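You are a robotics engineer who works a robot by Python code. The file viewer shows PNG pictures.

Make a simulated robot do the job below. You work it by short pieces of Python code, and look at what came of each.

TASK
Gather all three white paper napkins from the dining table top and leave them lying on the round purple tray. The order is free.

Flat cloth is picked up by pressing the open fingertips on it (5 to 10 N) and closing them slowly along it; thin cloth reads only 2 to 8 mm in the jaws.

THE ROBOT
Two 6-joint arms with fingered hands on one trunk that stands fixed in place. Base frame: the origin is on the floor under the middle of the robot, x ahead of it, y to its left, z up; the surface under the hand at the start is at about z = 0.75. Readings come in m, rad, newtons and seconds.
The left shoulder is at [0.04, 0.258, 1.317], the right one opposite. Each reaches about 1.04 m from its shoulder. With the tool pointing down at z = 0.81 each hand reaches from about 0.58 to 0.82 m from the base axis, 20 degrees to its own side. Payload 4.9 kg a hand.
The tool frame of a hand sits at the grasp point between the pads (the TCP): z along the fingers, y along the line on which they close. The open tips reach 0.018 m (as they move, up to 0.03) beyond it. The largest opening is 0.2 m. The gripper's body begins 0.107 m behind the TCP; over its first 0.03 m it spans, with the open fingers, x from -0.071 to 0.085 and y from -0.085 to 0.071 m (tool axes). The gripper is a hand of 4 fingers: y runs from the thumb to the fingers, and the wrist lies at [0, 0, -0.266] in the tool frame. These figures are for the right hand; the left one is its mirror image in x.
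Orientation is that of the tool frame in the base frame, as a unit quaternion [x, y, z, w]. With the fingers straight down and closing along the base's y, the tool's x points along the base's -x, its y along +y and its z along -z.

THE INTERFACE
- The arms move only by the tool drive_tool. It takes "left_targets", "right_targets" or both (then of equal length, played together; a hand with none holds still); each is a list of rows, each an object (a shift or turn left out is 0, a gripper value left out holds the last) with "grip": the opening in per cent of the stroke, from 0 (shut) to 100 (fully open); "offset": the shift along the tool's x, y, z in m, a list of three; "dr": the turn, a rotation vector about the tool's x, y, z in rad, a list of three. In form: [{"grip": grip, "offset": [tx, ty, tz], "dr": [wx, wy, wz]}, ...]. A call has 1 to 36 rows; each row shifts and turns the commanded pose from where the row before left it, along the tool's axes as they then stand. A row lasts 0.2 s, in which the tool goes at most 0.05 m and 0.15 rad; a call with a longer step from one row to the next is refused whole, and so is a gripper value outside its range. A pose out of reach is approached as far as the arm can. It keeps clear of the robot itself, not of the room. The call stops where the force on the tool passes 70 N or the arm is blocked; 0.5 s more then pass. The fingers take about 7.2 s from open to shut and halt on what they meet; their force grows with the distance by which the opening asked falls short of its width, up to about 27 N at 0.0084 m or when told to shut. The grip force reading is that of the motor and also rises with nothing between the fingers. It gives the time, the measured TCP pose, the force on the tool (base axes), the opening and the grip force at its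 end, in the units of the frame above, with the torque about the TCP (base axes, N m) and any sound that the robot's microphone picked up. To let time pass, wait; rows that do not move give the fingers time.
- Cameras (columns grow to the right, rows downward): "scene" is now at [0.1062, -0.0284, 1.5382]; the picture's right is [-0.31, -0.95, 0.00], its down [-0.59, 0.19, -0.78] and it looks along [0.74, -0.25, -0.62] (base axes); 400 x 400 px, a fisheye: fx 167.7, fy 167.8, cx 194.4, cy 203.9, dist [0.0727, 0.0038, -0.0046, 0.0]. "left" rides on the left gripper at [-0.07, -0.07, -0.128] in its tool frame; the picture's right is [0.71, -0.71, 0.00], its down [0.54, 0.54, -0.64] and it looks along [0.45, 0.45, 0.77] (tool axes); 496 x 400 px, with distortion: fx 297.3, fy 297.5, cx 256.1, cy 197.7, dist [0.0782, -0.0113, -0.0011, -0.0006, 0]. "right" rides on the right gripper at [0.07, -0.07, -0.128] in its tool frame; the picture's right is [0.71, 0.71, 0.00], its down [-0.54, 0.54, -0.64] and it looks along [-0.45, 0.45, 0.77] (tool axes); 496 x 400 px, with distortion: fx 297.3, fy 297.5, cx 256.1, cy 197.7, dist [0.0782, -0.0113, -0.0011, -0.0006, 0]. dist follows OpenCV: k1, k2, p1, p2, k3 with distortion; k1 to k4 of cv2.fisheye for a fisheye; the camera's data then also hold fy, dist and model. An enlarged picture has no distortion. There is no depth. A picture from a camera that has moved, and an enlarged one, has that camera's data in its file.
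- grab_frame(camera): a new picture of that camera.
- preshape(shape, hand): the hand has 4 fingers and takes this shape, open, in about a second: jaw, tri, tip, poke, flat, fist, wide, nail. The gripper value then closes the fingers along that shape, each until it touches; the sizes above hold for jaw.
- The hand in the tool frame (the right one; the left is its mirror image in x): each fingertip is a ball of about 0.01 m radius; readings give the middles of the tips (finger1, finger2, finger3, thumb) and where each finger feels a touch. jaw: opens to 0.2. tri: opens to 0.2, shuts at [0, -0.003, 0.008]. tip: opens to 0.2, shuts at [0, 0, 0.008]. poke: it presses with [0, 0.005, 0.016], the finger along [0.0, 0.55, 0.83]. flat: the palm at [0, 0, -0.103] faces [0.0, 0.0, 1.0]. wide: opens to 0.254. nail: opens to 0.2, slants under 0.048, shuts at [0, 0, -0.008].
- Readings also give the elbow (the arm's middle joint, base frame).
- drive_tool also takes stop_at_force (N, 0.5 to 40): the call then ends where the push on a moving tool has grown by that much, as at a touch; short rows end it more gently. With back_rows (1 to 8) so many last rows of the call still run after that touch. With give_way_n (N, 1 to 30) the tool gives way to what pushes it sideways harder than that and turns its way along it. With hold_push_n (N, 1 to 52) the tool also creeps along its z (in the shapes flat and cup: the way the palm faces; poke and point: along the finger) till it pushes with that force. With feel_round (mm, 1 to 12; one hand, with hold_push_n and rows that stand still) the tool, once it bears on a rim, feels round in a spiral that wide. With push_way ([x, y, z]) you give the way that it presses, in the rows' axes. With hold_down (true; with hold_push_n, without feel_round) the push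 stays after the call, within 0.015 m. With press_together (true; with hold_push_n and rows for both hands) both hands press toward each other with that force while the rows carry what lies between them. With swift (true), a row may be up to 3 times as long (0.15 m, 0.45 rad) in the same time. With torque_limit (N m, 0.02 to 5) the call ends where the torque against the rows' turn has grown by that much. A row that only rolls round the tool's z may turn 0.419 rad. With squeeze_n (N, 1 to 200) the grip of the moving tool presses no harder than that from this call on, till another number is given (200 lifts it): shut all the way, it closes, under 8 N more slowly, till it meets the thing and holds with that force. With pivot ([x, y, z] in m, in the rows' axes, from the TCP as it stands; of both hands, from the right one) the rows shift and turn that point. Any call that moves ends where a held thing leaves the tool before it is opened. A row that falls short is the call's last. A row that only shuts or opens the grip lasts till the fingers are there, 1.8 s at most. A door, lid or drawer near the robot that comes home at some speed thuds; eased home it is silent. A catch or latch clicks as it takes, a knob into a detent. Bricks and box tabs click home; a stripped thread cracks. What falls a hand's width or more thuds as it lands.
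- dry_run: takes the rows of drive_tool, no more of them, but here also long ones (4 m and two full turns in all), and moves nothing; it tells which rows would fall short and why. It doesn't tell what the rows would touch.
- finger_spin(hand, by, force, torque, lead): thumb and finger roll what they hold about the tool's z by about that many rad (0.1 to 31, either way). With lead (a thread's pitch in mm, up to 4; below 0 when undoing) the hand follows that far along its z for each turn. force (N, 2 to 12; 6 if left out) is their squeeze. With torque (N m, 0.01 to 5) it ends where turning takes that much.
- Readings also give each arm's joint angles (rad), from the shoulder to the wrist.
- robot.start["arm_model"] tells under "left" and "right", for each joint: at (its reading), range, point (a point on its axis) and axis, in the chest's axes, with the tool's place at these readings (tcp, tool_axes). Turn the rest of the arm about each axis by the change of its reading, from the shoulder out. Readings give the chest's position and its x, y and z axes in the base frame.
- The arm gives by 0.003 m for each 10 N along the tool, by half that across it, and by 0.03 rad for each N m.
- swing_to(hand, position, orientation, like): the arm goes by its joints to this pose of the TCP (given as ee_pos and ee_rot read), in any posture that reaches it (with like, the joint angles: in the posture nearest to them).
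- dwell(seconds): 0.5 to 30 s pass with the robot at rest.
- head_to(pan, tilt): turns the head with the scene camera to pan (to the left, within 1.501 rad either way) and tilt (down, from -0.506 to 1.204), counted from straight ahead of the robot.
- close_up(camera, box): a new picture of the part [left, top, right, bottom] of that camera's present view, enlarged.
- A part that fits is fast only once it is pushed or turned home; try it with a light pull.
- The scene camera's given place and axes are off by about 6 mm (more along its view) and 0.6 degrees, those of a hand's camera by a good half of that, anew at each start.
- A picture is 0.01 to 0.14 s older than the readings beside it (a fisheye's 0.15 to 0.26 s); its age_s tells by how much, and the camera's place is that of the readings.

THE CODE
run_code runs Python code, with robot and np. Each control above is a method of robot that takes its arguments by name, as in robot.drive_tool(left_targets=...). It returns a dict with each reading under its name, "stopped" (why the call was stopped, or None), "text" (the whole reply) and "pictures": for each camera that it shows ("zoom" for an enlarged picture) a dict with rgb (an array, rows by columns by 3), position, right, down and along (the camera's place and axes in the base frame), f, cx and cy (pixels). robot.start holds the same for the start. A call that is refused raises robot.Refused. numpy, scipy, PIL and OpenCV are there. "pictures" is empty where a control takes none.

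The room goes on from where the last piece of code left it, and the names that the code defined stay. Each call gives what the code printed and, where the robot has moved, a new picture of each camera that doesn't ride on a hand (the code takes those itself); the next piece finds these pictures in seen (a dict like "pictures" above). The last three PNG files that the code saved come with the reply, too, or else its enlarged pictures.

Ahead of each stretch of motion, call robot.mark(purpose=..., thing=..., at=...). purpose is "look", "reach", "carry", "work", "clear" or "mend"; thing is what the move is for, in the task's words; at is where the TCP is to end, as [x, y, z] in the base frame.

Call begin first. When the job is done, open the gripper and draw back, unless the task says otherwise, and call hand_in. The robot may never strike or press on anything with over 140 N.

Request:
begin()

```text
The code runs in /workdir/runs/start0.
time_s: 0.0
left_ee_pos: [0.7361, 0.2569, 0.894]
left_ee_rot: [0.0, 1.0, 0.001, 0.0]
left_ft_force: [0.4, -0.1, -0.2]
left_moment: [-0.01, 0.02, 0.03]
left_gripper_width: 0.1996
left_gripper_force: 0.2
left_shape: jaw
left_fingertips: [[-0.1102, 0.0005, 0.0077], [0.0001, 0.1096, 0.0078], [0.1091, 0.0, 0.0073], [-0.0004, -0.1107, 0.0083]]
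left_joint angles: [0.852, 0.0, 0.0, 0.963, 0.829, -2.285, 2.402]
left_elbow: [0.3427, 0.2581, 1.0992]
right_ee_pos: [0.4835, -0.5485, 1.0493]
right_ee_rot: [0.209, 0.978, 0.0, 0.0]
right_ft_force: [-0.6, 0.4, -0.6]
right_moment: [0.01, 0.0, 0.01]
right_gripper_width: 0.1997
right_gripper_force: 0.0
right_shape: jaw
right_fingertips: [[0.1086, 0.0003, 0.0078], [-0.0002, 0.1082, 0.0082], [-0.1085, 0.0002, 0.008], [0.0001, -0.1097, 0.008]]
right_joint angles: [-0.269, 1.95, 0.0, 1.805, 2.295, -1.449, -0.501]
right_elbow: [0.1069, -0.6063, 1.4407]
chest position: [0.0008, 0.0002, 1.3159]
chest axes: [[1.0, 0.0, 0.0], [0.0, 1.0, 0.0], [0.0, 0.0, 1.0]]
head pan, tilt: [-0.318, 0.67]
at 0 s; pictures: scene
```

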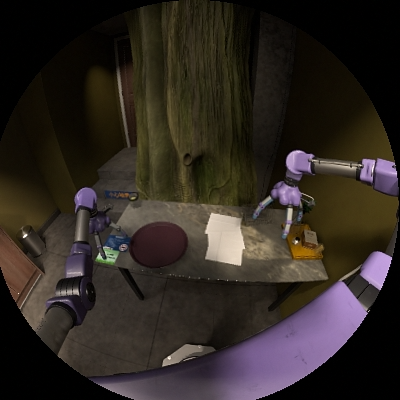

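```python
print(robot.start.keys())
print(robot.start['arm_model'])
r=robot.close_up(camera='scene',box=[90,150,340,320])
r=robot.close_up(camera='scene',box=[185,200,265,280])
z=r['pictures']['zoom']; print({k:v for k,v in z.items() if k!='rgb'}, z['rgb'].shape)
r=robot.close_up(camera='scene',box=[120,205,200,285])
```

```text
dict_keys(['stopped', 'text', 'time_s', 'left_ee_pos', 'left_ee_rot', 'left_ft_force', 'left_moment', 'left_gripper_width', 'left_gripper_force', 'left_shape', 'left_fingertips', 'left_joint angles', 'left_elbow', 'right_ee_pos', 'right_ee_rot', 'right_ft_force', 'right_moment', 'right_gripper_width', 'right_gripper_force', 'right_shape', 'right_fingertips', 'right_joint angles', 'right_elbow', 'chest position', 'chest axes', 'head pan, tilt', 'pictures', 'arm_model'])
{'left': {'at': [0.8512, -0.00017, 0.0, 0.96272, 0.82938, -2.28446, 2.4007], 'range': [[-1.15192, 2.96706], [-0.40143, 2.56563], [0.0, 0.0], [0.03491, 2.51327], [-2.86234, 2.86234], [-2.86234, 2.86234], [-3.00197, 3.00197]], 'point': [[0.04, 0.1817, 0.0], [0.04, 0.2581, 0.0], [0.1242, 0.2581, -0.0738], [0.3422, 0.258, -0.2213], [0.4737, 0.258, -0.2225], [0.7363, 0.258, -0.1574], [0.7362, 0.258, -0.2124]], 'axis': [[0.0, -1.0, 0.0], [0.6591, 0.0, 0.752], [0.0, 0.0, 0.0], [-0.0002, -1.0, 0.0001], [-0.9706, 0.0001, -0.2406], [-0.6392, -0.5846, 0.4996], [0.0, -0.0011, 1.0]], 'slides': [False, False, False, False, False, False, False], 'tcp': [0.7362, 0.2583, -0.4231], 'tool_axes': [[-1.0, 0.0005, 0.0], [0.0005, 1.0, 0.0011], [0.0, 0.0011, -1.0]]}, 'right': {'at': [-0.26948, 1.94901, 0.0, 1.80397, 2.29528, -1.44915, -0.50161], 'range': [[-1.15192, 2.96706], [-0.40143, 2.56563], [0.0, 0.0], [0.03491, 2.51327], [-2.86234, 2.86234], [-2.86234, 2.86234], [-3.00197, 3.00197]], 'point': [[0.04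, -0.1817, 0.0], [0.04, -0.2581, 0.0], [0.051, -0.3622, 0.0398], [0.1083, -0.6049, 0.1241], [0.2352, -0.6072, 0.09], [0.4828, -0.5491, -0.0023], [0.4828, -0.5491, -0.0573]], 'axis': [[0.0, -1.0, 0.0], [-0.9639, 0.0, 0.2661], [0.0, 0.0, 0.0], [0.2473, 0.3693, 0.8958], [0.9152, 0.2147, -0.3412], [0.5222, -0.6908, -0.5001], [0.0, -0.0001, -1.0]], 'slides': [False, False, False, False, False, False, False], 'tcp': [0.4828, -0.5492, -0.268], 'tool_axes': [[-0.9123, 0.4095, 0.0], [0.4095, 0.9123, -0.0001], [0.0, -0.0001, -1.0]]}}
{'position': array([ 0.1062, -0.0284,  1.5382]), 'right': array([-0.3131, -0.9497,  0.    ]), 'down': array([-0.5895,  0.1943, -0.7841]), 'along': array([ 0.7446, -0.2455, -0.6207]), 'f': 757.4, 'cx': 45.0, 'cy': 18.1, 'age_s': 0.222} (400, 400, 3)
at 0 s; pictures: 002_zoom.png, 003_zoom.png, 004_zoom.png
```

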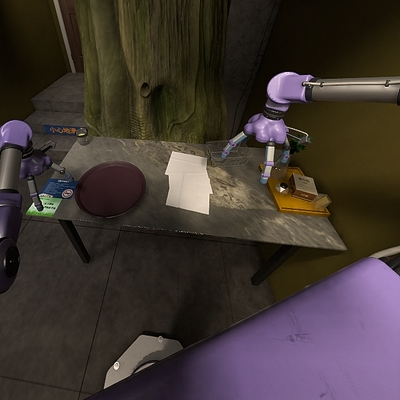

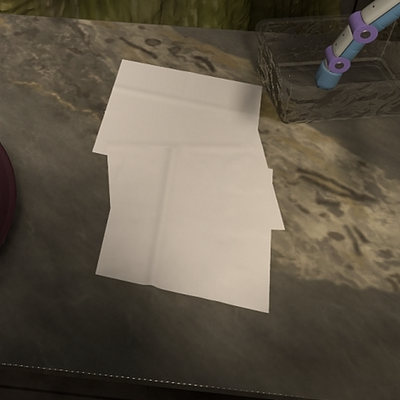

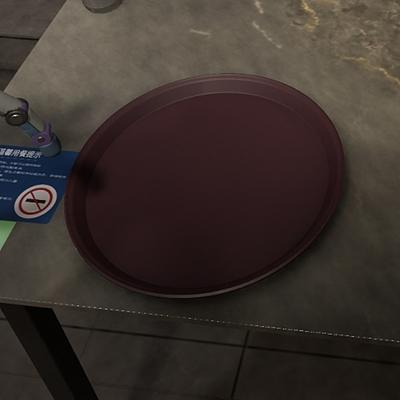

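```python
import cv2
from PIL import Image
from scipy.spatial.transform import Rotation as Rot
def proj(p,P):
    P=np.asarray(P,float); d=P-p['position']
    x=d@p['right'];y=d@p['down'];zz=d@p['along']
    xn=x/zz;yn=y/zz
    dist=p.get('dist')
    if dist is not None:
        if 'fish' in str(p.get('model')):
            r=np.hypot(xn,yn)+1e-12;th=np.arctan2(np.hypot(x,y),zz)
            thd=th*(1+dist[0]*th**2+dist[1]*th**4+dist[2]*th**6+dist[3]*th**8)
            rr=np.hypot(x,y)+1e-12
            xn=x/rr*thd;yn=y/rr*thd
        else:
            r2=xn*xn+yn*yn;k=1+dist[0]*r2+dist[1]*r2**2+dist[4]*r2**3
            xn,yn=xn*k+2*dist[2]*xn*yn+dist[3]*(r2+2*xn*xn), yn*k+dist[2]*(r2+2*yn*yn)+2*dist[3]*xn*yn
    return np.stack([p['cx']+p['f']*xn,p['cy']+p.get('fy',p['f'])*yn],-1),zz
def ray(p,u,v):
    dist=p.get('dist')
    K=np.array([[p['f'],0,p['cx']],[0,p.get('fy',p['f']),p['cy']],[0,0,1.]])
    if dist is None: xn,yn=(u-p['cx'])/p['f'],(v-p['cy'])/p['f']
    elif 'fish' in str(p.get('model')): xn,yn=cv2.fisheye.undistortPoints(np.array([[[u,v]]],float),K,np.array(dist,float))[0,0]
    else: xn,yn=cv2.undistortPoints(np.array([[[u,v]]],float),K,np.array(dist,float))[0,0]
    d=p['right']*xn+p['down']*yn+p['along'];return d/np.linalg.norm(d)
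def hit(p,u,v,z=0.75):
    d=ray(p,u,v);return p['position']+d*(z-p['position'][2])/d[2]
def topmap(p,x0,x1,y0,y1,z=0.75,s=1000,grid=0.05):
    # rows: x decreasing; cols: y decreasing
    xs=x1-np.arange(int((x1-x0)*s))/s; ys=y1-np.arange(int((y1-y0)*s))/s
    X,Y=np.meshgrid(xs,ys,indexing='ij')
    uv,zz=proj(p,np.stack([X,Y,np.full_like(X,z)],-1))
    im=cv2.remap(np.ascontiguousarray(p['rgb']),uv[...,0].astype('f4'),uv[...,1].astype('f4'),cv2.INTER_CUBIC)
    im[zz<0]=0
    if grid:
        for x in np.arange(np.ceil(x0/grid)*grid,x1,grid):
            r=int((x1-x)*s);im[r:r+1,::6]=(0,255,0);cv2.putText(im,'%.2f'%x,(0,r),0,0.4,(255,255,0))
        for y in np.arange(np.ceil(y0/grid)*grid,y1,grid):
            c=int((y1-y)*s);im[::6,c:c+1]=(0,255,0);cv2.putText(im,'%.2f'%y,(c,12),0,0.35,(255,255,0))
    return im
def save(im,n): Image.fromarray(np.asarray(im).astype('u1')).save(n)
def gam(im,g=0.6): return (255*(im/255.)**g).astype('u1')
def zoom(cam,box): return robot.close_up(camera=cam,box=[int(b) for b in box])['pictures']['zoom']
p=zoom('scene',[90,140,330,300])
p1=zoom('scene',[120,180,260,300])
save(gam(topmap(p1,0.3,1.1,-0.6,0.3)),'top.png')
pl=robot.grab_frame(camera='left')['pictures']['left'];pr=robot.grab_frame(camera='right')['pictures']['right']
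print({k:v for k,v in pr.items() if k!='rgb'})
save(gam(pl['rgb']),'l.png');save(gam(pr['rgb']),'r.png')
```

```text
{'position': array([ 0.3892, -0.5841,  1.1767]), 'right': array([-3.577e-01,  9.339e-01, -2.000e-04]), 'down': array([0.7158, 0.2744, 0.6422]), 'along': array([ 0.5997,  0.2296, -0.7665]), 'f': 297.3, 'cx': 256.1, 'cy': 197.7, 'fy': 297.5, 'dist': array([ 0.0782, -0.0113, -0.0011, -0.0006,  0.    ]), 'model': 'radial', 'age_s': 0.13}
at 0 s; pictures: top.png, l.png, r.png
```

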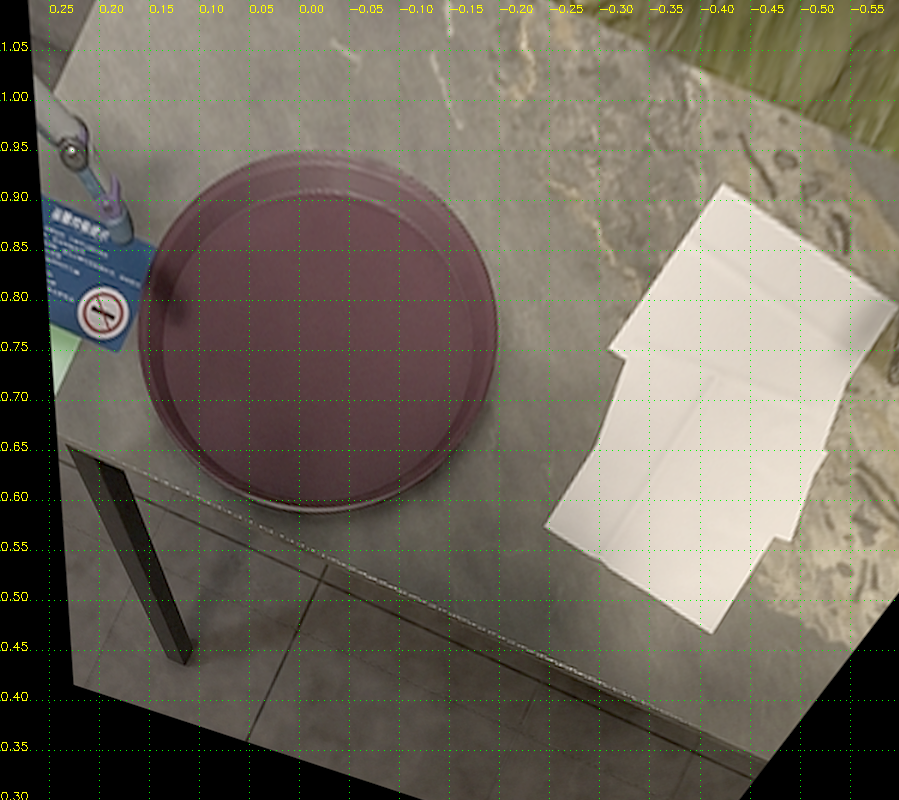

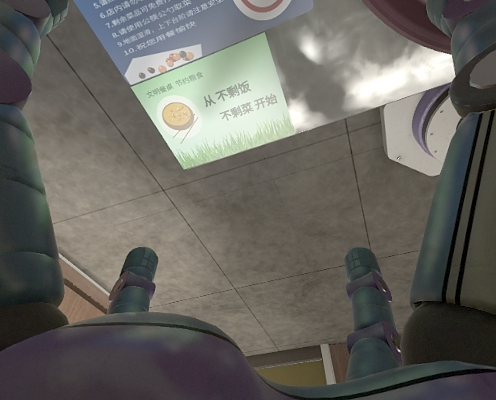

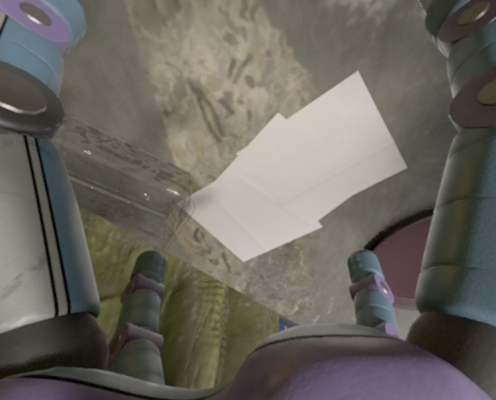

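```python
pz=zoom('right',[175,50,415,290])
ps=zoom('scene',[192,205,259,272])
def enh(im,lo=None,hi=None,sig=1.0):
    g=cv2.GaussianBlur(im.astype('f4').mean(-1),(0,0),sig)
    m=g>0.75*np.percentile(g,98)
    lo=lo or np.percentile(g[m],2);hi=hi or np.percentile(g[m],99.8)
    return np.repeat((np.clip((g-lo)/(hi-lo),0,1)*255)[...,None],3,-1).astype('u1')
def hp(im,s1=1.0,s2=10,k=20):
    g=im.astype('f4').mean(-1);d=cv2.GaussianBlur(g,(0,0),s1)-cv2.GaussianBlur(g,(0,0),s2)
    return np.repeat(np.clip(128+k*d,0,255)[...,None],3,-1).astype('u1')
a=topmap(pz,0.42,0.96,-0.66,-0.2,s=1500,grid=0);b=topmap(ps,0.42,0.96,-0.66,-0.2,s=1500,grid=0)
save(np.hstack([topmap(pz,0.42,0.96,-0.66,-0.2,s=1500),topmap(ps,0.42,0.96,-0.66,-0.2,s=1500)]),'a.png')
save(np.hstack([enh(a),enh(b)]),'b.png')
save(np.hstack([hp(a,1.5,8),hp(b,1.5,8)]),'c.png')
```

```text
at 0 s; pictures: a.png, b.png, c.png
```

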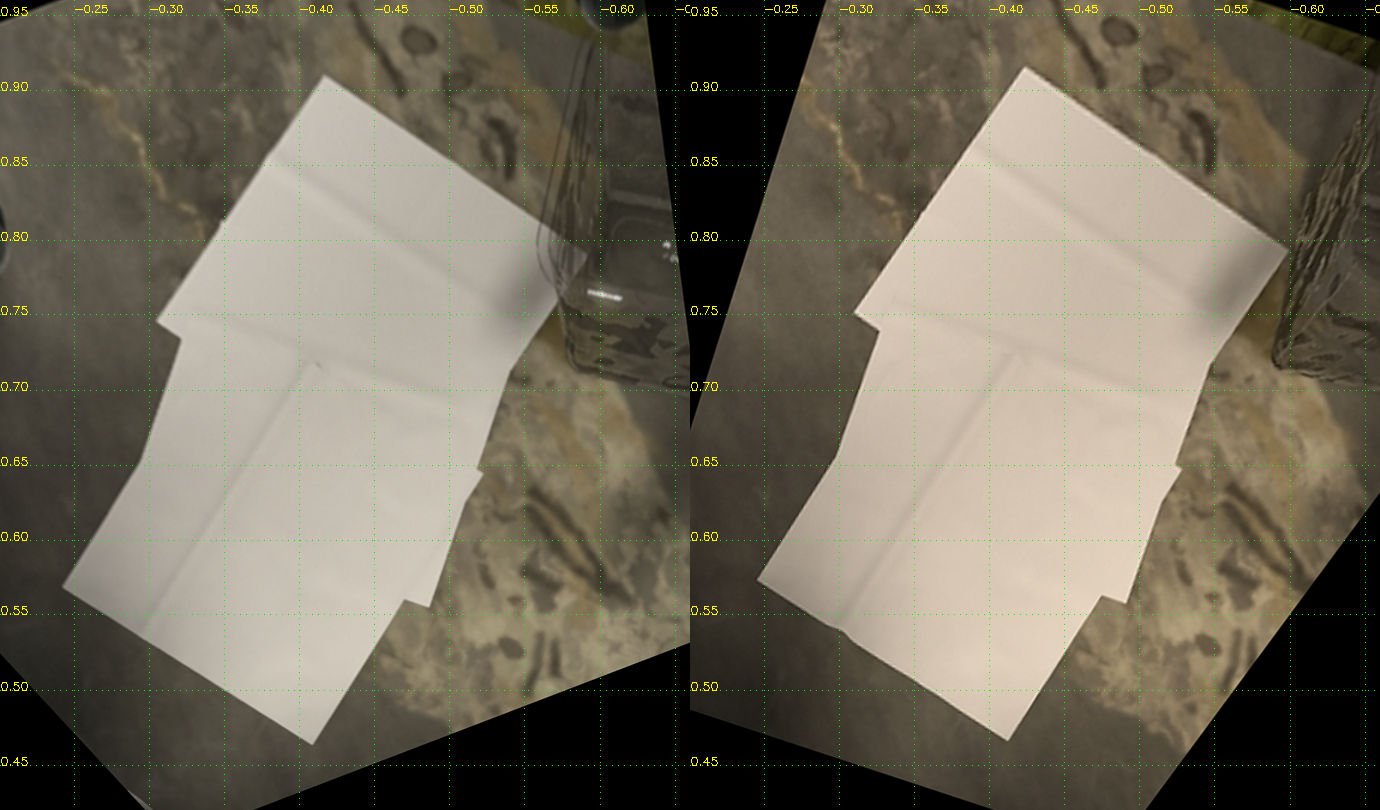

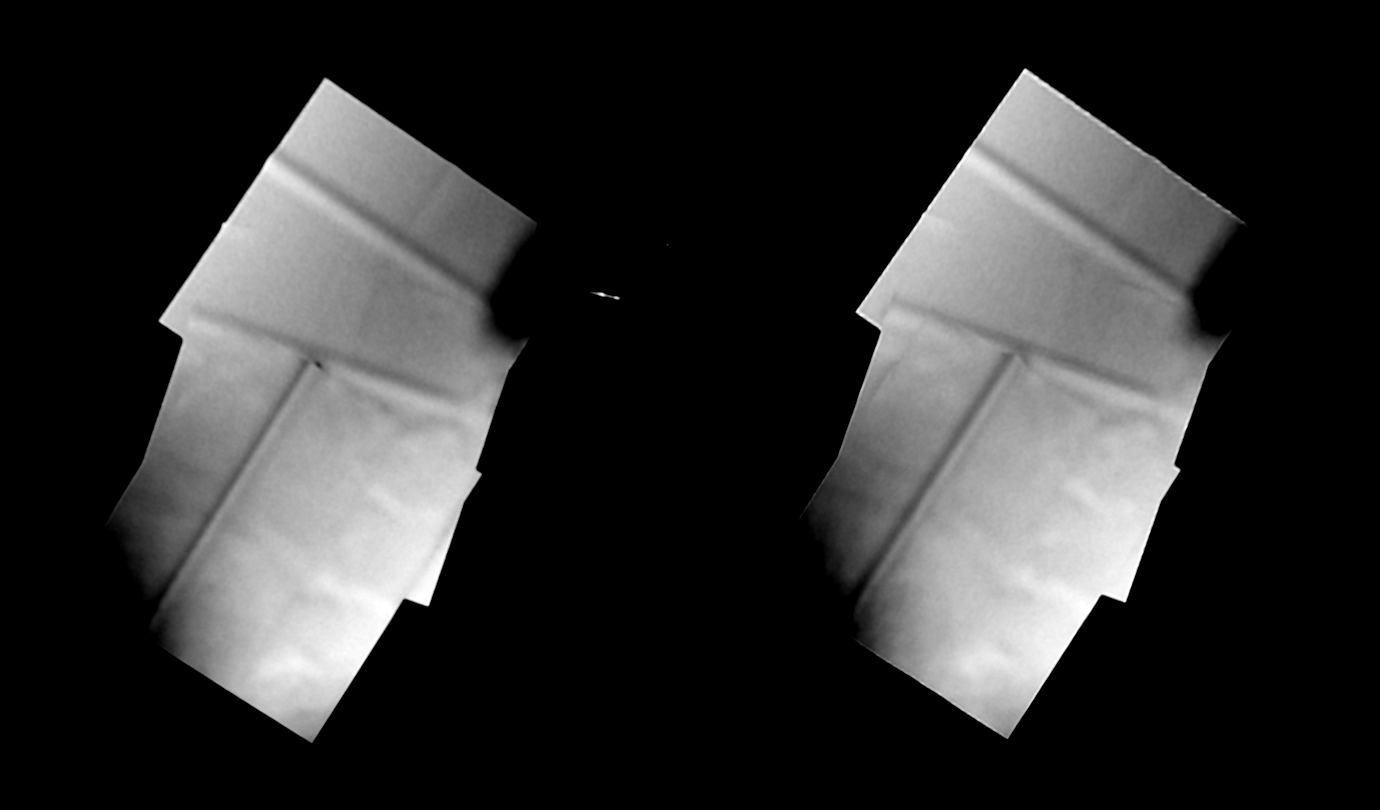

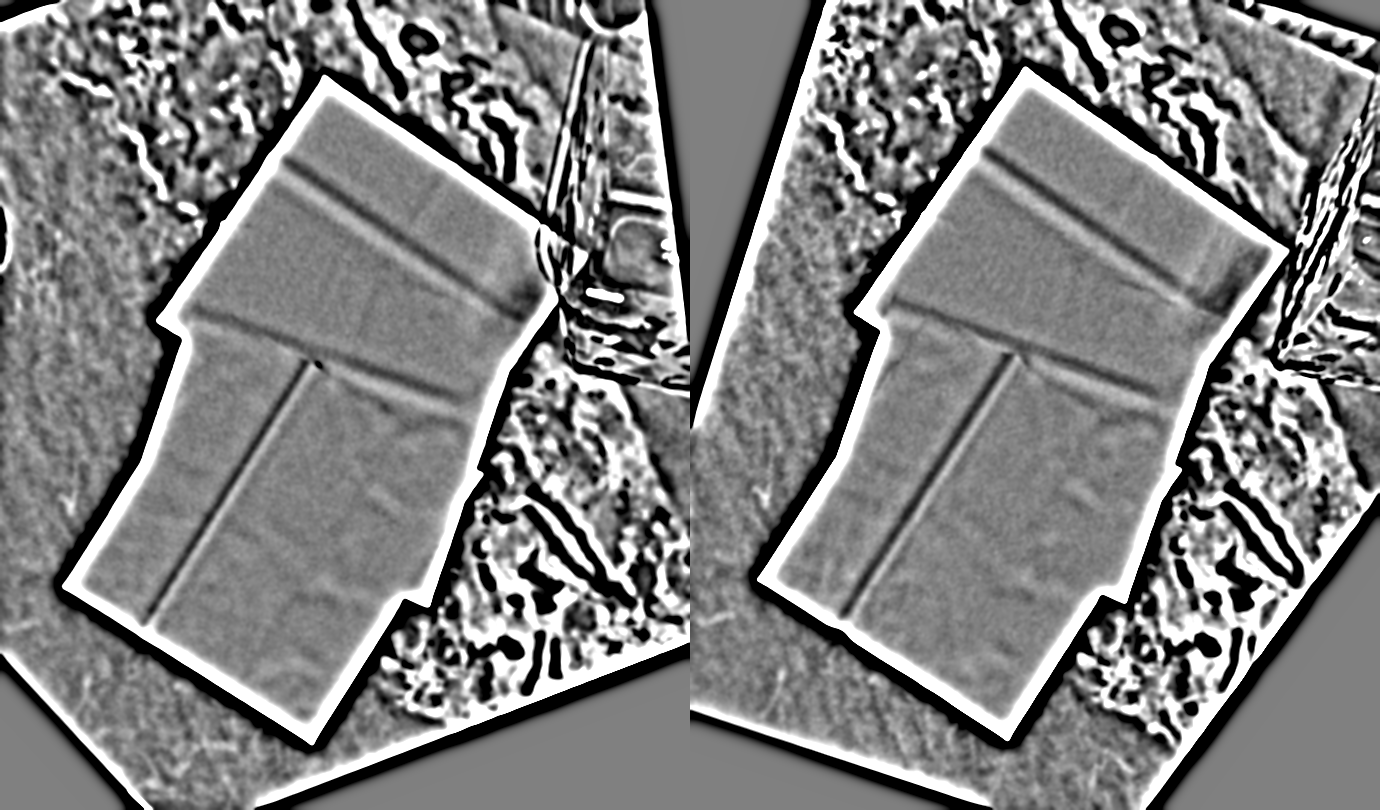

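```python
from scipy.spatial.transform import Slerp
from scipy.interpolate import CubicSpline, PchipInterpolator
last=robot.start
def pose(r=None):
    r=r or last
    return np.array(r['right_ee_pos'],float),Rot.from_quat(r['right_ee_rot'])
def ori(yaw,lean=0,leandir=0):
    # yaw (deg) about base z from the straight-down pose; lean: fingers tilt toward azimuth leandir
    R0=Rot.from_euler('z',yaw,degrees=True)*Rot.from_quat([0,1,0,0])
    a=np.radians(leandir);ax=np.array([np.sin(a),-np.cos(a),0])
    return Rot.from_rotvec(ax*np.radians(lean))*R0
def rows_from(poses,grips=None,start=None):
    p,R=start or pose();rows=[]
    for i,(q,Q) in enumerate(poses):
        row={'offset':[float(v) for v in R.inv().apply(np.array(q)-p)],'dr':[float(v) for v in (R.inv()*Q).as_rotvec()]}
        if grips is not None: row['grip']=float(grips[i] if hasattr(grips,'__len__') else grips)
        rows.append(row);p,R=np.array(q,float),Q
    return rows
def path(way,n,start=None,ease=True):
    p,R=start or pose()
    P=np.array([p]+[w[0] for w in way],float);Rs=Rot.concatenate([R]+[w[1] for w in way])
    d=np.r_[0,np.cumsum(np.linalg.norm(np.diff(P,axis=0),axis=1)+1e-6)];d/=d[-1]
    t=np.arange(1,n+1)/n
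    if ease: t=0.4*t+0.6*(3*t*t-2*t**3)
    t=np.clip(t,0,1)
    f=PchipInterpolator(d,P);S=Slerp(d,Rs)
    return [(f(s),S(s)) for s in t]
def show(r):
    print('t',r['time_s'],'stopped',r['stopped'])
    for k in ['ee_pos','ee_rot','ft_force','moment','gripper_width','gripper_force','fingertips','joint angles']: print(' ',k,r.get('right_'+k))
    print('  ',[l for l in r['text'].split('\n') if not l.startswith(('left_','chest','head','time_s')) and l.split(':')[0] not in ['right_'+k for k in ['ee_pos','ee_rot','ft_force','moment','gripper_width','gripper_force','fingertips','joint angles']]])
def drive(rows,**k):
    global last
    last=robot.drive_tool(right_targets=rows,**k);show(last);return last
def dry(poses): print(robot.dry_run(right_targets=rows_from(poses))['text'])
print(ori(-24.2).as_quat(), ori(0,15,0).apply([0,0,1]))
dry([([0.577,-0.329,0.8],ori(-32)),([0.577,-0.329,0.765],ori(-32)),([0.6,-0.33,1.02],ori(-32)),([0.83,-0.05,1.0],ori(-32,15,10)),([0.716,0.04,0.78],ori(-32,12,10))])
dry([([0.68,-0.42,0.8],ori(-108)),([0.68,-0.42,0.765],ori(-108)),([0.72,-0.43,0.765],ori(-108)),([0.75,-0.44,0.765],ori(-108)),([0.79,-0.465,0.765],ori(-124))])
dry([([0.68,-0.42,0.8],ori(72)),([0.68,-0.42,0.765],ori(72)),([0.72,-0.43,0.765],ori(72)),([0.75,-0.44,0.765],ori(72)),([0.79,-0.465,0.765],ori(56))])
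pb=zoom('scene',[235,180,335,280]);save(gam(cv2.resize(pb['rgb'],None,fx=2,fy=2)),'a.png')
```

```text
[0.20961856 0.97778324 0.         0.        ] [ 0.25881905  0.         -0.96592583]
right hand would fall short: row 1, 2, 3, 4, 5 (row 1: joint 2 at its end (1 is at the shoulder); short by 0.166 m and 0.052 rad; no clear posture reaches the last pose from here)
right fingertips at the last pose, as now bent (base frame): [[0.627, 0.097, 0.755], [0.774, 0.131, 0.787], [0.808, -0.019, 0.788], [0.661, -0.054, 0.756]]
right hand would fall short: row 1, 2, 3, 4, 5 (row 1: joint 2 at its end (1 is at the shoulder); short by 0.173 m and 0.733 rad; no clear posture reaches the last pose from here)
right fingertips at the last pose, as now bent (base frame): [[0.85, -0.376, 0.757], [0.88, -0.527, 0.757], [0.728, -0.556, 0.757], [0.698, -0.404, 0.757]]
right hand would fall short: row 1, 2, 3, 4, 5 (row 1: joint 2 at its end (1 is at the shoulder); short by 0.173 m and 0.838 rad; no clear posture reaches the last pose from here)
right fingertips at the last pose, as now bent (base frame): [[0.728, -0.556, 0.757], [0.699, -0.405, 0.757], [0.85, -0.376, 0.757], [0.88, -0.527, 0.757]]
at 0 s; pictures: scene, a.png
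```

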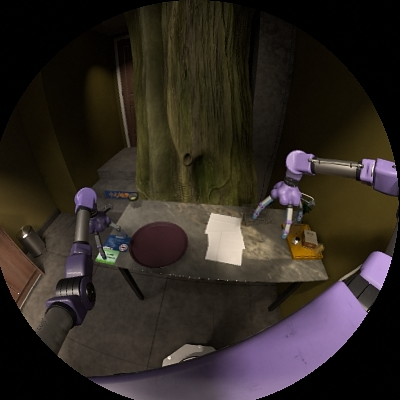

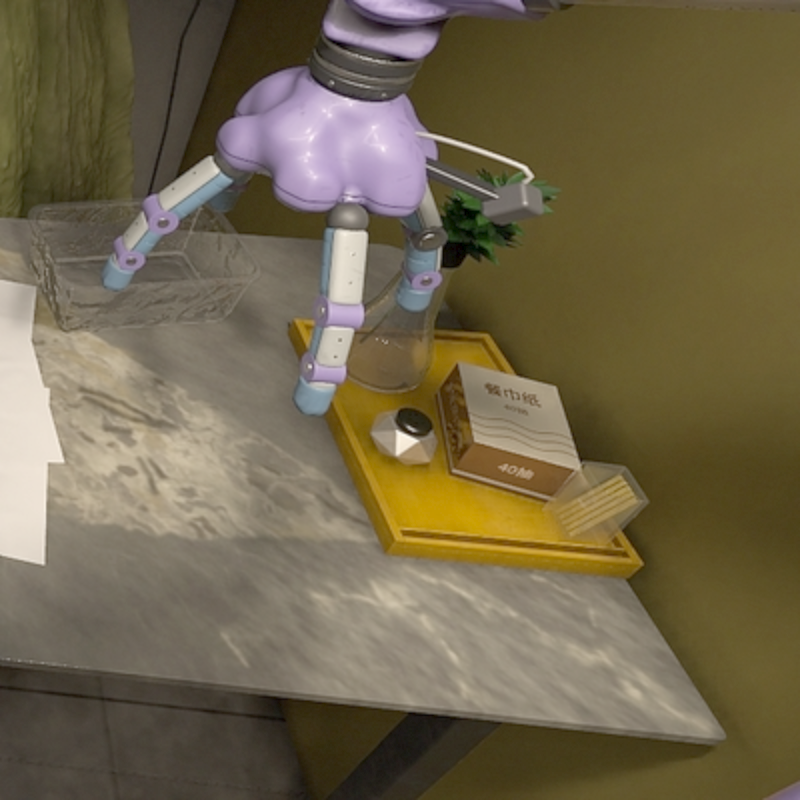

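```python
from scipy.optimize import least_squares
AM=robot.start['arm_model'];CH=np.array(robot.start['chest position'])
def rod(a,t):
    K=np.array([[0,-a[2],a[1]],[a[2],0,-a[0]],[-a[1],a[0],0]]);return np.eye(3)+np.sin(t)*K+(1-np.cos(t))*K@K
def fk(q,side='right',pts=False):
    m=AM[side];R=np.eye(3);t=np.zeros(3);PP=[]
    for i in range(7):
        a=np.array(m['axis'][i],float);p=np.array(m['point'][i]);PP.append(R@p+t+CH)
        if i==2: continue
        Ri=rod(a/np.linalg.norm(a),q[i]-m['at'][i]);t=t+R@(p-Ri@p);R=R@Ri
    out=(R@np.array(m['tcp'])+t+CH,R@np.array(m['tool_axes']).T)
    return out+(np.array(PP),) if pts else out
IDX=[0,1,3,4,5,6]
def full(x): return np.array([x[0],x[1],0,x[2],x[3],x[4],x[5]])
def ik(p,R,q0,side='right'):
    rg=np.array(AM[side]['range'])[IDX];M=R.as_matrix()
    def f(x):
        a,b=fk(full(x),side);return np.r_[a-p,0.2*(b-M).ravel()]
    s=least_squares(f,np.clip(np.array(q0)[IDX],rg[:,0]+1e-3,rg[:,1]-1e-3),bounds=(rg[:,0],rg[:,1]),max_nfev=60)
    return full(s.x),np.linalg.norm(s.fun)
def allik(p,R,side='right',n=30):
    rg=np.array(AM[side]['range']);rs=np.random.RandomState(0);S=[]
    for k in range(n):
        q,e=ik(np.array(p),R,rs.uniform(rg[:,0],rg[:,1]),side)
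        if e<2e-3 and not any(np.abs(q-s).max()<0.1 for s in S): S.append(q)
    return S
np.set_printoptions(precision=3,suppress=True,linewidth=150)
for nm,p_,R_ in [('start',[0.4835,-0.5485,1.049],ori(-24)),('A',[0.577,-0.329,0.768],ori(-32)),('Ac',[0.62,-0.38,0.768],ori(-32)),('Aup',[0.6,-0.33,1.0],ori(-32)),('B',[0.68,-0.42,0.768],ori(-18)),('C',[0.73,-0.44,0.768],ori(-34)),('tray',[0.72,0.0,0.78],ori(-32,10,10)),('trayup',[0.78,-0.05,1.0],ori(-32,10,10))]:
    for side in ['right','left']:
        print(nm,side)
        for q in allik(p_,R_,side): print('   ',q,'elbow',fk(q,side,True)[2][3])
```

```text
start right
    [-0.267  1.949  0.     1.805 -1.68   1.452  1.803] elbow [ 0.109 -0.605  1.44 ]
    [ 0.261  1.192  0.     1.805  2.218 -2.464  0.036] elbow [ 0.108 -0.605  1.191]
    [-0.267  1.949  0.     1.805  2.297 -1.452 -0.503] elbow [ 0.109 -0.605  1.44 ]
start left
A right
    [0.304 0.164 0.    1.496 2.486 2.262 1.3  ] elbow [ 0.182 -0.319  0.974]
    [ 0.304  0.164  0.     1.496  0.977 -2.262 -0.209] elbow [ 0.182 -0.319  0.974]
A left
Ac right
    [0.436 0.239 0.    1.29  2.614 2.152 1.315] elbow [ 0.224 -0.346  1.001]
    [ 0.436  0.239  0.     1.29   0.967 -2.152 -0.332] elbow [ 0.224 -0.346  1.001]
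Ac left
Aup right
Aup left
B right
    [0.655 0.258 0.    0.94  2.701 1.968 1.089] elbow [ 0.287 -0.353  1.05 ]
    [ 0.655  0.258  0.     0.94   0.849 -1.968 -0.763] elbow [ 0.287 -0.353  1.05 ]
B left
C right
    [0.947 0.246 0.    0.442 2.775 1.685 1.428] elbow [ 0.354 -0.349  1.131]
    [ 0.947  0.246  0.     0.442  0.656 -1.685 -0.692] elbow [ 0.354 -0.349  1.131]
C left
tray right
    [ 0.715 -0.382  0.     0.811  2.339  1.664  1.888] elbow [ 0.293 -0.119  1.076]
    [ 0.715 -0.382  0.     0.811  0.202 -1.664 -0.249] elbow [ 0.293 -0.119  1.076]
tray left
    [ 0.739 -0.4    0.     0.762  0.13  -1.661  1.807] elbow [0.296 0.113 1.084]
    [ 0.739 -0.4    0.     0.762  2.269  1.661 -2.336] elbow [0.296 0.113 1.084]
trayup right
    [ 1.012 -0.313  0.     0.891  2.201  2.173  1.575] elbow [ 0.359 -0.143  1.156]
    [ 1.012 -0.313  0.     0.891  0.579 -2.173 -0.046] elbow [ 0.359 -0.143  1.156]
trayup left
at 0 s; pictures: none, as the robot has not moved
```

```python
q0=np.array(robot.start['right_joint angles'])
qA=np.array([0.304,0.164,0,1.496,0.977,-2.262,-0.209])
for zz in [0.85,0.88,0.9]:
    print(zz,ik(np.array([0.58,-0.335,zz]),ori(-32),qA))
q1,_=ik(np.array([0.58,-0.335,0.87]),ori(-32),qA)
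for s in np.linspace(0,1,11):
    a,b,PP=fk(q0+(q1-q0)*s,pts=True);print(round(s,1),a,b[:,2],'elbow',PP[3],'wrist',PP[5])
for p_,R_ in [([0.62,-0.34,0.9],ori(-32,3,20)),([0.65,-0.32,1.0],ori(-32,12,20)),([0.72,-0.2,1.02],ori(-32,15,30)),([0.82,-0.05,0.99],ori(-32,18,40)),([0.78,0,0.86],ori(-32,18,40)),([0.716,0.04,0.78],ori(-32,15,50))]:
    print(p_,ik(np.array(p_),R_,qA))
```

```text
0.85 (array([ 0.366,  0.2  ,  0.   ,  1.616,  1.283, -2.619,  0.077]), np.float64(6.4721442942732005e-06))
0.88 (array([ 0.395,  0.208,  0.   ,  1.654,  1.464, -2.81 ,  0.255]), np.float64(6.4721410830906455e-06))
0.9 (array([ 0.404,  0.222,  0.   ,  1.681,  1.537, -2.862,  0.315]), np.float64(0.008167053866608006))
0.0 [ 0.484 -0.549  1.048] [ 0.    -0.001 -1.   ] elbow [ 0.109 -0.605  1.44 ] wrist [ 0.484 -0.548  1.314]
0.1 [ 0.474 -0.567  1.027] [ 0.002  0.012 -1.   ] elbow [ 0.088 -0.623  1.384] wrist [ 0.473 -0.57   1.293]
0.2 [ 0.468 -0.577  1.001] [ 0.003  0.023 -1.   ] elbow [ 0.075 -0.631  1.323] wrist [ 0.467 -0.583  1.267]
0.3 [ 0.467 -0.578  0.972] [ 0.003  0.031 -1.   ] elbow [ 0.07  -0.627  1.26 ] wrist [ 0.466 -0.587  1.237]
0.4 [ 0.471 -0.57   0.941] [ 0.002  0.037 -0.999] elbow [ 0.073 -0.612  1.199] wrist [ 0.471 -0.579  1.207]
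0.5 [ 0.48  -0.551  0.912] [-0.     0.041 -0.999] elbow [ 0.084 -0.587  1.141] wrist [ 0.481 -0.562  1.178]
0.6 [ 0.495 -0.523  0.888] [-0.004  0.042 -0.999] elbow [ 0.102 -0.551  1.091] wrist [ 0.496 -0.534  1.153]
0.7 [ 0.513 -0.486  0.869] [-0.007  0.039 -0.999] elbow [ 0.125 -0.506  1.049] wrist [ 0.515 -0.496  1.135]
0.8 [ 0.535 -0.442  0.859] [-0.008  0.031 -0.999] elbow [ 0.152 -0.454  1.017] wrist [ 0.537 -0.45   1.125]
0.9 [ 0.557 -0.391  0.859] [-0.007  0.019 -1.   ] elbow [ 0.181 -0.396  0.997] wrist [ 0.559 -0.395  1.125]
1.0 [ 0.58  -0.335  0.87 ] [ 0. -0. -1.] elbow [ 0.208 -0.334  0.99 ] wrist [ 0.58  -0.335  1.136]
[0.62, -0.34, 0.9] (array([ 0.485,  0.215,  0.   ,  1.569,  1.365, -2.679,  0.127]), np.float64(6.472140159129797e-06))
[0.65, -0.32, 1.0] (array([ 0.59 ,  0.223,  0.   ,  1.672,  1.604, -2.854,  0.347]), np.float64(6.472140159202766e-06))
[0.72, -0.2, 1.02] (array([ 0.757, -0.052,  0.   ,  1.448,  1.152, -2.595,  0.125]), np.float64(6.472141664445234e-06))
[0.82, -0.05, 0.99] (array([ 1.049, -0.232,  0.   ,  0.793,  0.659, -1.922, -0.199]), np.float64(6.4721401591768824e-06))
[0.78, 0, 0.86] (array([ 0.846, -0.31 ,  0.   ,  0.803,  0.446, -1.668, -0.3  ]), np.float64(6.4721401738308506e-06))
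[0.716, 0.04, 0.78] (array([ 0.698, -0.377,  0.   ,  0.828,  0.35 , -1.613, -0.297]), np.float64(6.472184095332549e-06))
at 0 s; pictures: none, as the robot has not moved
```

```python
print('cruet',hit(pb,195,180),'yellow tray',hit(pb,197,277),hit(pb,146,168),'box',hit(pb,32,165),hit(pb,112,160))
robot.mark(purpose='reach',thing='top white paper napkin',at=[0.58,-0.331,0.768])
last=robot.swing_to(hand='right',position=[0.575,-0.345,0.85],orientation=[float(v) for v in ori(-32).as_quat()],like=[0.366,0.2,0,1.616,1.283,-2.619,0.077]);show(last)
last=robot.preshape(shape='tip',hand='right');show(last)
pr=robot.grab_frame(camera='right')['pictures']['right'];save(pr['rgb'],'r.png')
save(topmap(pr,0.42,0.96,-0.66,-0.15,s=1500),'a.png')
```

```text
cruet [ 0.562 -0.914  0.75 ] yellow tray [ 0.374 -0.725  0.75 ] [ 0.627 -0.836  0.75 ] box [ 0.718 -0.591  0.75 ] [ 0.673 -0.779  0.75 ]
t 5.8 stopped None
  ee_pos [0.5388, -0.4365, 0.8462]
  ee_rot [0.284, 0.958, 0.032, 0.012]
  ft_force [0.4, 0.7, 0.6]
  moment [0.01, 0.02, 0.01]
  gripper_width 0.1997
  gripper_force 0.1
  fingertips [[0.1086, 0.0003, 0.0078], [-0.0002, 0.1082, 0.0082], [-0.1085, 0.0002, 0.008], [0.0001, -0.1097, 0.008]]
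  joint angles [-1.018, 2.58, 0.0, 1.681, 2.71, -0.485, -0.852]
   ['right_shape: jaw', 'right_elbow: [0.3246, -0.4576, 1.4554]']
t 6.7 stopped None
  ee_pos [0.5388, -0.4365, 0.8461]
  ee_rot [0.284, 0.958, 0.032, 0.012]
  ft_force [0.4, -0.2, 0.0]
  moment [0.01, 0.01, 0.0]
  gripper_width 0.1997
  gripper_force 0.0
  fingertips [[0.1444, 0.0003, -0.0103], [-0.0002, 0.1082, 0.0082], [-0.1434, -0.0007, -0.0112], [0.0001, -0.1097, 0.008]]
  joint angles [-1.018, 2.58, 0.0, 1.681, 2.71, -0.485, -0.852]
   ['right_shape: tip', 'right_elbow: [0.3246, -0.4576, 1.4554]']
at 7 s; pictures: scene, r.png, a.png
```

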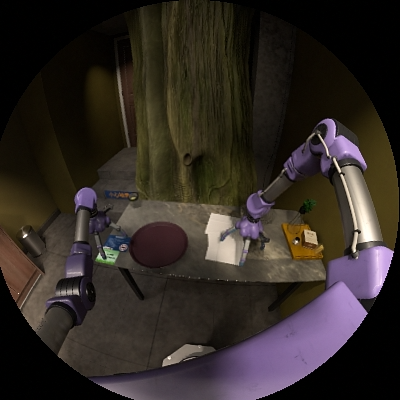

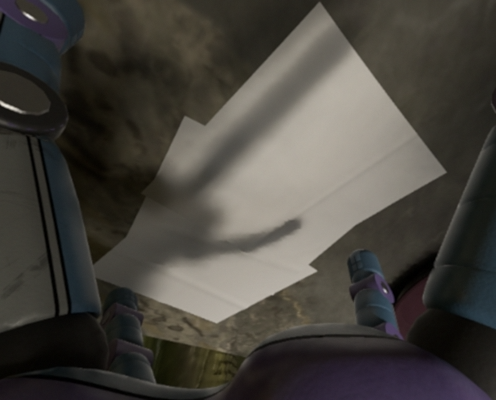

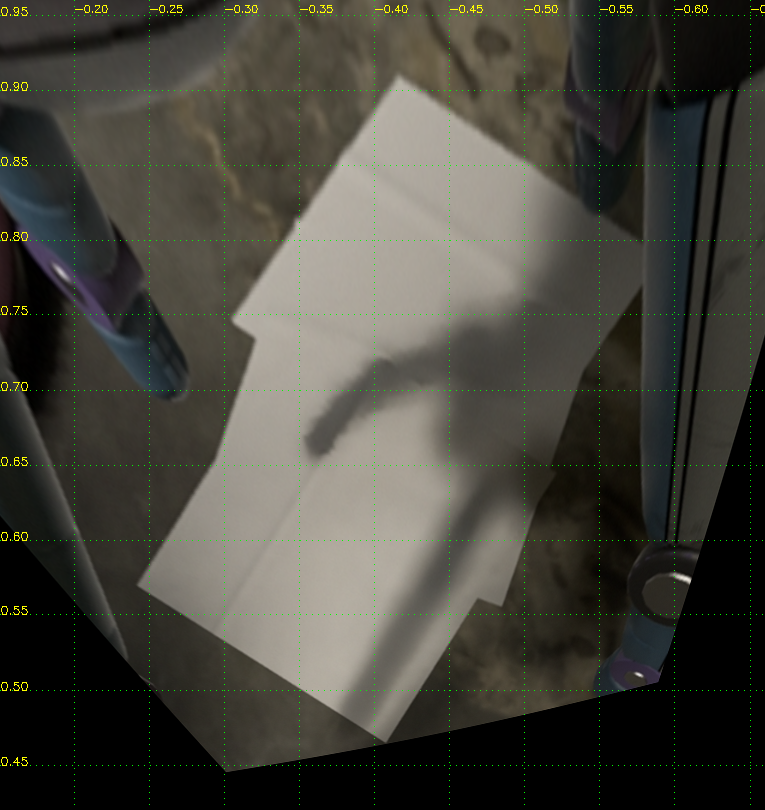

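```python
print(last['text'])
dry([([0.575,-0.345,0.85],ori(-32))])
dry([([0.577,-0.329,0.79],ori(-32))])
q0=np.array(last['right_joint angles']);q1,_=ik(np.array([0.577,-0.335,0.82]),ori(-32),qA)
ps_=[]
for s in np.linspace(0,1,25)[1:]:
    q=q0+(q1-q0)*s;a,b,PP=fk(q,pts=True);ps_.append((a,Rot.from_matrix(b)));print(round(s,2),q[1].round(2),a,b[:,2],'elbow',PP[3],'wrist',PP[5])
dry(ps_)
```

```text
time_s: 6.7
left_ee_pos: [0.7361, 0.2569, 0.8941]
left_ee_rot: [0.0, 1.0, 0.001, 0.0]
left_ft_force: [0.4, -0.4, 0.6]
left_moment: [0.0, 0.02, 0.0]
left_gripper_width: 0.1997
left_gripper_force: 0.1
left_shape: jaw
left_fingertips: [[-0.1102, 0.0005, 0.0077], [0.0001, 0.1096, 0.0078], [0.1091, 0.0, 0.0073], [-0.0004, -0.1107, 0.0083]]
left_joint angles: [0.852, 0.0, 0.0, 0.963, 0.829, -2.285, 2.402]
left_elbow: [0.3427, 0.2581, 1.0992]
right_ee_pos: [0.5388, -0.4365, 0.8461]
right_ee_rot: [0.284, 0.958, 0.032, 0.012]
right_ft_force: [0.4, -0.2, 0.0]
right_moment: [0.01, 0.01, 0.0]
right_gripper_width: 0.1997
right_gripper_force: 0.0
right_shape: tip
right_fingertips: [[0.1444, 0.0003, -0.0103], [-0.0002, 0.1082, 0.0082], [-0.1434, -0.0007, -0.0112], [0.0001, -0.1097, 0.008]]
right_joint angles: [-1.018, 2.58, 0.0, 1.681, 2.71, -0.485, -0.852]
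right_elbow: [0.3246, -0.4576, 1.4554]
chest position: [0.0008, 0.0002, 1.3159]
chest axes: [[1.0, 0.0, 0.0], [0.0, 1.0, 0.0], [0.0, 0.0, 1.0]]
head pan, tilt: [-0.318, 0.67]
every row is in reach
right fingertips at the last pose, as now bent (base frame): [[0.487, -0.178, 0.859], [0.665, -0.16, 0.832], [0.733, -0.326, 0.858], [0.553, -0.347, 0.847]]
every row is in reach
right fingertips at the last pose, as now bent (base frame): [[0.486, -0.165, 0.798], [0.665, -0.147, 0.771], [0.733, -0.314, 0.797], [0.552, -0.335, 0.786]]
0.04 2.48 [ 0.532 -0.464  0.861] [ 0.034  0.065 -0.997] elbow [ 0.301 -0.487  1.458] wrist [ 0.523 -0.481  1.126]
0.08 2.38 [ 0.523 -0.49   0.875] [ 0.029  0.075 -0.997] elbow [ 0.274 -0.515  1.457] wrist [ 0.516 -0.51   1.14 ]
0.12 2.28 [ 0.512 -0.513  0.885] [ 0.024  0.085 -0.996] elbow [ 0.245 -0.541  1.452] wrist [ 0.506 -0.536  1.15 ]
0.17 2.18 [ 0.5   -0.535  0.892] [ 0.019  0.094 -0.995] elbow [ 0.216 -0.563  1.443] wrist [ 0.495 -0.56   1.157]
0.21 2.08 [ 0.487 -0.554  0.896] [ 0.015  0.102 -0.995] elbow [ 0.188 -0.583  1.429] wrist [ 0.483 -0.581  1.16 ]
0.25 1.98 [ 0.473 -0.569  0.896] [ 0.011  0.109 -0.994] elbow [ 0.16  -0.6    1.412] wrist [ 0.47  -0.598  1.16 ]
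0.29 1.88 [ 0.46  -0.582  0.893] [ 0.007  0.116 -0.993] elbow [ 0.135 -0.613  1.39 ] wrist [ 0.459 -0.613  1.157]
0.33 1.78 [ 0.449 -0.592  0.887] [ 0.003  0.121 -0.993] elbow [ 0.111 -0.623  1.365] wrist [ 0.448 -0.624  1.151]
0.38 1.69 [ 0.438 -0.599  0.879] [-0.001  0.126 -0.992] elbow [ 0.09  -0.629  1.337] wrist [ 0.439 -0.632  1.142]
0.42 1.59 [ 0.43  -0.602  0.868] [-0.005  0.129 -0.992] elbow [ 0.073 -0.631  1.306] wrist [ 0.431 -0.636  1.131]
0.46 1.49 [ 0.424 -0.601  0.855] [-0.009  0.132 -0.991] elbow [ 0.059 -0.63   1.274] wrist [ 0.426 -0.636  1.119]
0.5 1.39 [ 0.421 -0.598  0.842] [-0.012  0.133 -0.991] elbow [ 0.049 -0.625  1.241] wrist [ 0.424 -0.633  1.105]
0.54 1.29 [ 0.421 -0.59   0.828] [-0.016  0.133 -0.991] elbow [ 0.043 -0.616  1.206] wrist [ 0.425 -0.626  1.091]
0.58 1.19 [ 0.424 -0.58   0.814] [-0.019  0.131 -0.991] elbow [ 0.041 -0.604  1.173] wrist [ 0.429 -0.615  1.078]
0.62 1.09 [ 0.429 -0.566  0.802] [-0.022  0.128 -0.992] elbow [ 0.043 -0.588  1.14 ] wrist [ 0.435 -0.6    1.065]
0.67 0.99 [ 0.438 -0.549  0.79 ] [-0.025  0.122 -0.992] elbow [ 0.05  -0.57   1.108] wrist [ 0.445 -0.582  1.054]
0.71 0.89 [ 0.45  -0.53   0.781] [-0.027  0.115 -0.993] elbow [ 0.059 -0.548  1.079] wrist [ 0.457 -0.56   1.045]
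0.75 0.79 [ 0.464 -0.508  0.775] [-0.028  0.106 -0.994] elbow [ 0.073 -0.523  1.053] wrist [ 0.471 -0.536  1.039]
0.79 0.69 [ 0.48  -0.483  0.772] [-0.028  0.095 -0.995] elbow [ 0.089 -0.496  1.03 ] wrist [ 0.488 -0.508  1.036]
0.83 0.59 [ 0.498 -0.456  0.773] [-0.026  0.081 -0.996] elbow [ 0.107 -0.466  1.011] wrist [ 0.505 -0.478  1.037]
0.88 0.49 [ 0.517 -0.428  0.777] [-0.023  0.065 -0.998] elbow [ 0.127 -0.434  0.997] wrist [ 0.524 -0.445  1.043]
0.92 0.39 [ 0.537 -0.398  0.787] [-0.018  0.046 -0.999] elbow [ 0.149 -0.401  0.987] wrist [ 0.542 -0.41   1.052]
0.96 0.29 [ 0.557 -0.367  0.801] [-0.01   0.024 -1.   ] elbow [ 0.17  -0.366  0.981] wrist [ 0.56  -0.373  1.067]
1.0 0.19 [ 0.577 -0.335  0.82 ] [ 0. -0. -1.] elbow [ 0.192 -0.33   0.981] wrist [ 0.577 -0.335  1.086]
every row is in reach
right fingertips at the last pose, as now bent (base frame): [[0.487, -0.17, 0.829], [0.666, -0.152, 0.802], [0.734, -0.318, 0.827], [0.553, -0.339, 0.816]]
at 7 s; pictures: scene
```

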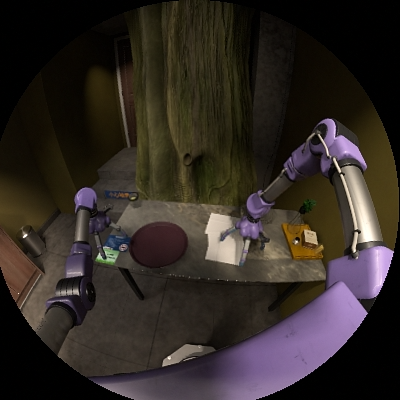

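```python
r=robot.dry_run(right_targets=[{'offset':[0,0,0]}]);print(r)
cmd=(np.array([0.575,-0.345,0.85]),ori(-32))
def dry(poses,start=None): print(robot.dry_run(right_targets=rows_from(poses,start=start or cmd))['text'])
dry([pose()])
dry([([0.4835,-0.5485,1.049],ori(-24))])
dry([([0.4835,-0.5485,1.049],ori(-24)),([0.575,-0.345,0.85],ori(-32))])
dry([([0.577,-0.329,0.77],ori(-32))])
dry([([0.6,-0.33,1.0],ori(-32))])
dry([([0.716,0.04,0.78],ori(-32,15,50))])
dry([([0.716,0.1,0.78],ori(-32,0,50))])
print([m for m in dir(robot) if not m.startswith('_')])
```

```text
{'stopped': None, 'text': 'every row is in reach\nright fingertips at the last pose, as now bent (base frame): [[0.453, -0.269, 0.861], [0.633, -0.253, 0.842], [0.697, -0.421, 0.861], [0.517, -0.438, 0.842]]', 'every row is in reach': '', 'right fingertips at the last pose, as now bent (base frame)': [[0.453, -0.269, 0.861], [0.633, -0.253, 0.842], [0.697, -0.421, 0.861], [0.517, -0.438, 0.842]], 'pictures': {}}
every row is in reach
right fingertips at the last pose, as now bent (base frame): [[0.418, -0.359, 0.856], [0.598, -0.345, 0.846], [0.659, -0.516, 0.858], [0.479, -0.528, 0.831]]
every row is in reach
right fingertips at the last pose, as now bent (base frame): [[0.352, -0.49, 1.06], [0.528, -0.449, 1.041], [0.615, -0.607, 1.06], [0.439, -0.649, 1.041]]
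every row is in reach
right fingertips at the last pose, as now bent (base frame): [[0.453, -0.269, 0.861], [0.633, -0.253, 0.842], [0.697, -0.421, 0.861], [0.517, -0.438, 0.842]]
every row is in reach
right fingertips at the last pose, as now bent (base frame): [[0.455, -0.253, 0.781], [0.635, -0.237, 0.762], [0.699, -0.405, 0.781], [0.519, -0.422, 0.762]]
right hand would fall short: row 1 (row 1: joint 5 at its end (1 is at the shoulder); short by 0.111 m and 0.0 rad; no clear posture reaches the last pose from here; it does with the tool turned by [0.227, -0.14, 0.0] rad about the base axes)
right fingertips at the last pose, as now bent (base frame): [[0.478, -0.254, 1.011], [0.658, -0.238, 0.992], [0.722, -0.406, 1.011], [0.542, -0.423, 0.992]]
right hand would fall short: row 1 (row 1: the arm would meet the robot's body; short by 0.173 m and 0.105 rad; no clear posture reaches the last pose from here)
right fingertips at the last pose, as now bent (base frame): [[0.593, 0.115, 0.785], [0.773, 0.131, 0.8], [0.836, -0.039, 0.796], [0.661, -0.049, 0.744]]
right hand would fall short: row 1 (row 1: the arm would meet the robot's body; short by 0.262 m and 0.0 rad; no clear posture reaches the last pose from here)
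right fingertips at the last pose, as now bent (base frame): [[0.594, 0.176, 0.791], [0.774, 0.192, 0.772], [0.838, 0.024, 0.791], [0.658, 0.007, 0.772]]
['Refused', 'start']
at 7 s; pictures: scene
```

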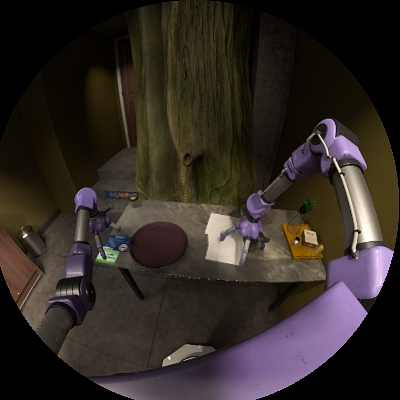

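```python
a,b=fk(last['right_joint angles']);print(a,last['right_ee_pos'])
def d1(poses,start=None): return robot.dry_run(right_targets=rows_from(poses,start=start or cmd))['text'].split('\n')[0]
for p_,R_ in [([0.74,-0.02,0.79],ori(-32,25,58)),([0.74,-0.02,0.79],ori(-32,35,58)),([0.74,-0.02,0.79],ori(-32,45,58)),([0.74,-0.02,0.79],ori(-15,30,75)),([0.74,-0.02,0.79],ori(-15,40,75)),([0.74,0.03,0.79],ori(-15,50,75)),([0.74,-0.06,0.95],ori(-25,35,65)),([0.74,-0.1,0.95],ori(-25,25,65)),([0.74,-0.02,0.95],ori(-25,45,65))]:
    q,e=ik(np.array(p_),R_,qA);print(p_,q,round(e,4),d1([([0.68,-0.3,0.9],ori(-32,15,58)),(p_,R_)]))
```

```text
[ 0.539 -0.436  0.844] [0.5388, -0.4365, 0.8461]
[0.74, -0.02, 0.79] [ 0.646 -0.229  0.     0.957  0.634 -1.599 -0.438] 0.0 every row is in reach
[0.74, -0.02, 0.79] [ 0.556 -0.183  0.     1.054  0.78  -1.493 -0.558] 0.0 every row is in reach
[0.74, -0.02, 0.79] [ 0.488 -0.135  0.     1.094  0.947 -1.369 -0.706] 0.0 every row is in reach
[0.74, -0.02, 0.79] [ 0.734 -0.163  0.     0.799  0.861 -1.625 -0.771] 0.0 every row is in reach
[0.74, -0.02, 0.79] [ 0.689 -0.109  0.     0.817  1.054 -1.559 -0.889] 0.0 every row is in reach
[0.74, 0.03, 0.79] [ 0.686 -0.133  0.     0.734  1.18  -1.423 -1.041] 0.0 every row is in reach
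[0.74, -0.06, 0.95] [ 0.667 -0.117  0.     1.295  1.11  -2.018 -0.299] 0.0 every row is in reach
[0.74, -0.1, 0.95] [ 0.737 -0.105  0.     1.239  1.075 -2.185 -0.214] 0.0 every row is in reach
[0.74, -0.02, 0.95] [ 0.6   -0.135  0.     1.325  1.143 -1.836 -0.411] 0.0 every row is in reach
at 7 s; pictures: scene
```

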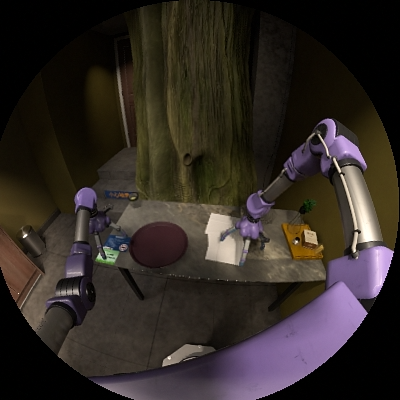

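```python
robot.mark(purpose='mend',thing='arm posture for reaching the napkins',at=[0.47,-0.56,0.98])
ps_=path([([0.51,-0.47,0.92],ori(-32))],6,start=cmd)
drive(rows_from(ps_,grips=np.linspace(97,83,6),start=cmd))
def getcmd():
    T=np.array(robot.dry_run(right_targets=[{'offset':[0,0,0]}])['right fingertips at the last pose, as now bent (base frame)'])
    F=np.array(last['right_fingertips']);R,_=Rot.align_vectors(T-T.mean(0),F-F.mean(0))
    return T.mean(0)-R.apply(F.mean(0)),R
cmd=getcmd();print(cmd[0],cmd[1].as_quat())
print(d1([([0.577,-0.329,0.79],ori(-32))]))
```

```text
t 8.4 stopped None
  ee_pos [0.5109, -0.47, 0.9192]
  ee_rot [0.275, 0.961, 0.001, 0.001]
  ft_force [-0.3, -0.6, 0.9]
  moment [0.03, -0.03, 0.0]
  gripper_width 0.1676
  gripper_force 0.0
  fingertips [[0.1429, -0.0002, -0.0099], [-0.0002, 0.0919, 0.0077], [-0.1411, 0.0002, -0.0087], [0.0003, -0.094, 0.0096]]
  joint angles [-0.773, 2.403, 0.0, 1.792, 2.416, -0.749, -0.576]
   ['right_shape: tip', 'right_elbow: [0.2589, -0.5106, 1.4912]', "right joints allow a turn about the tool's z of: [2.793, -3.142]"]
[ 0.51 -0.47  0.92] [ 0.276  0.961 -0.002 -0.   ]
right hand would fall short: row 1 (row 1: joint 2 at its end (1 is at the shoulder); short by 0.157 m and 0.0 rad; another posture of the arm reaches the last pose)
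at 8 s; pictures: scene
```

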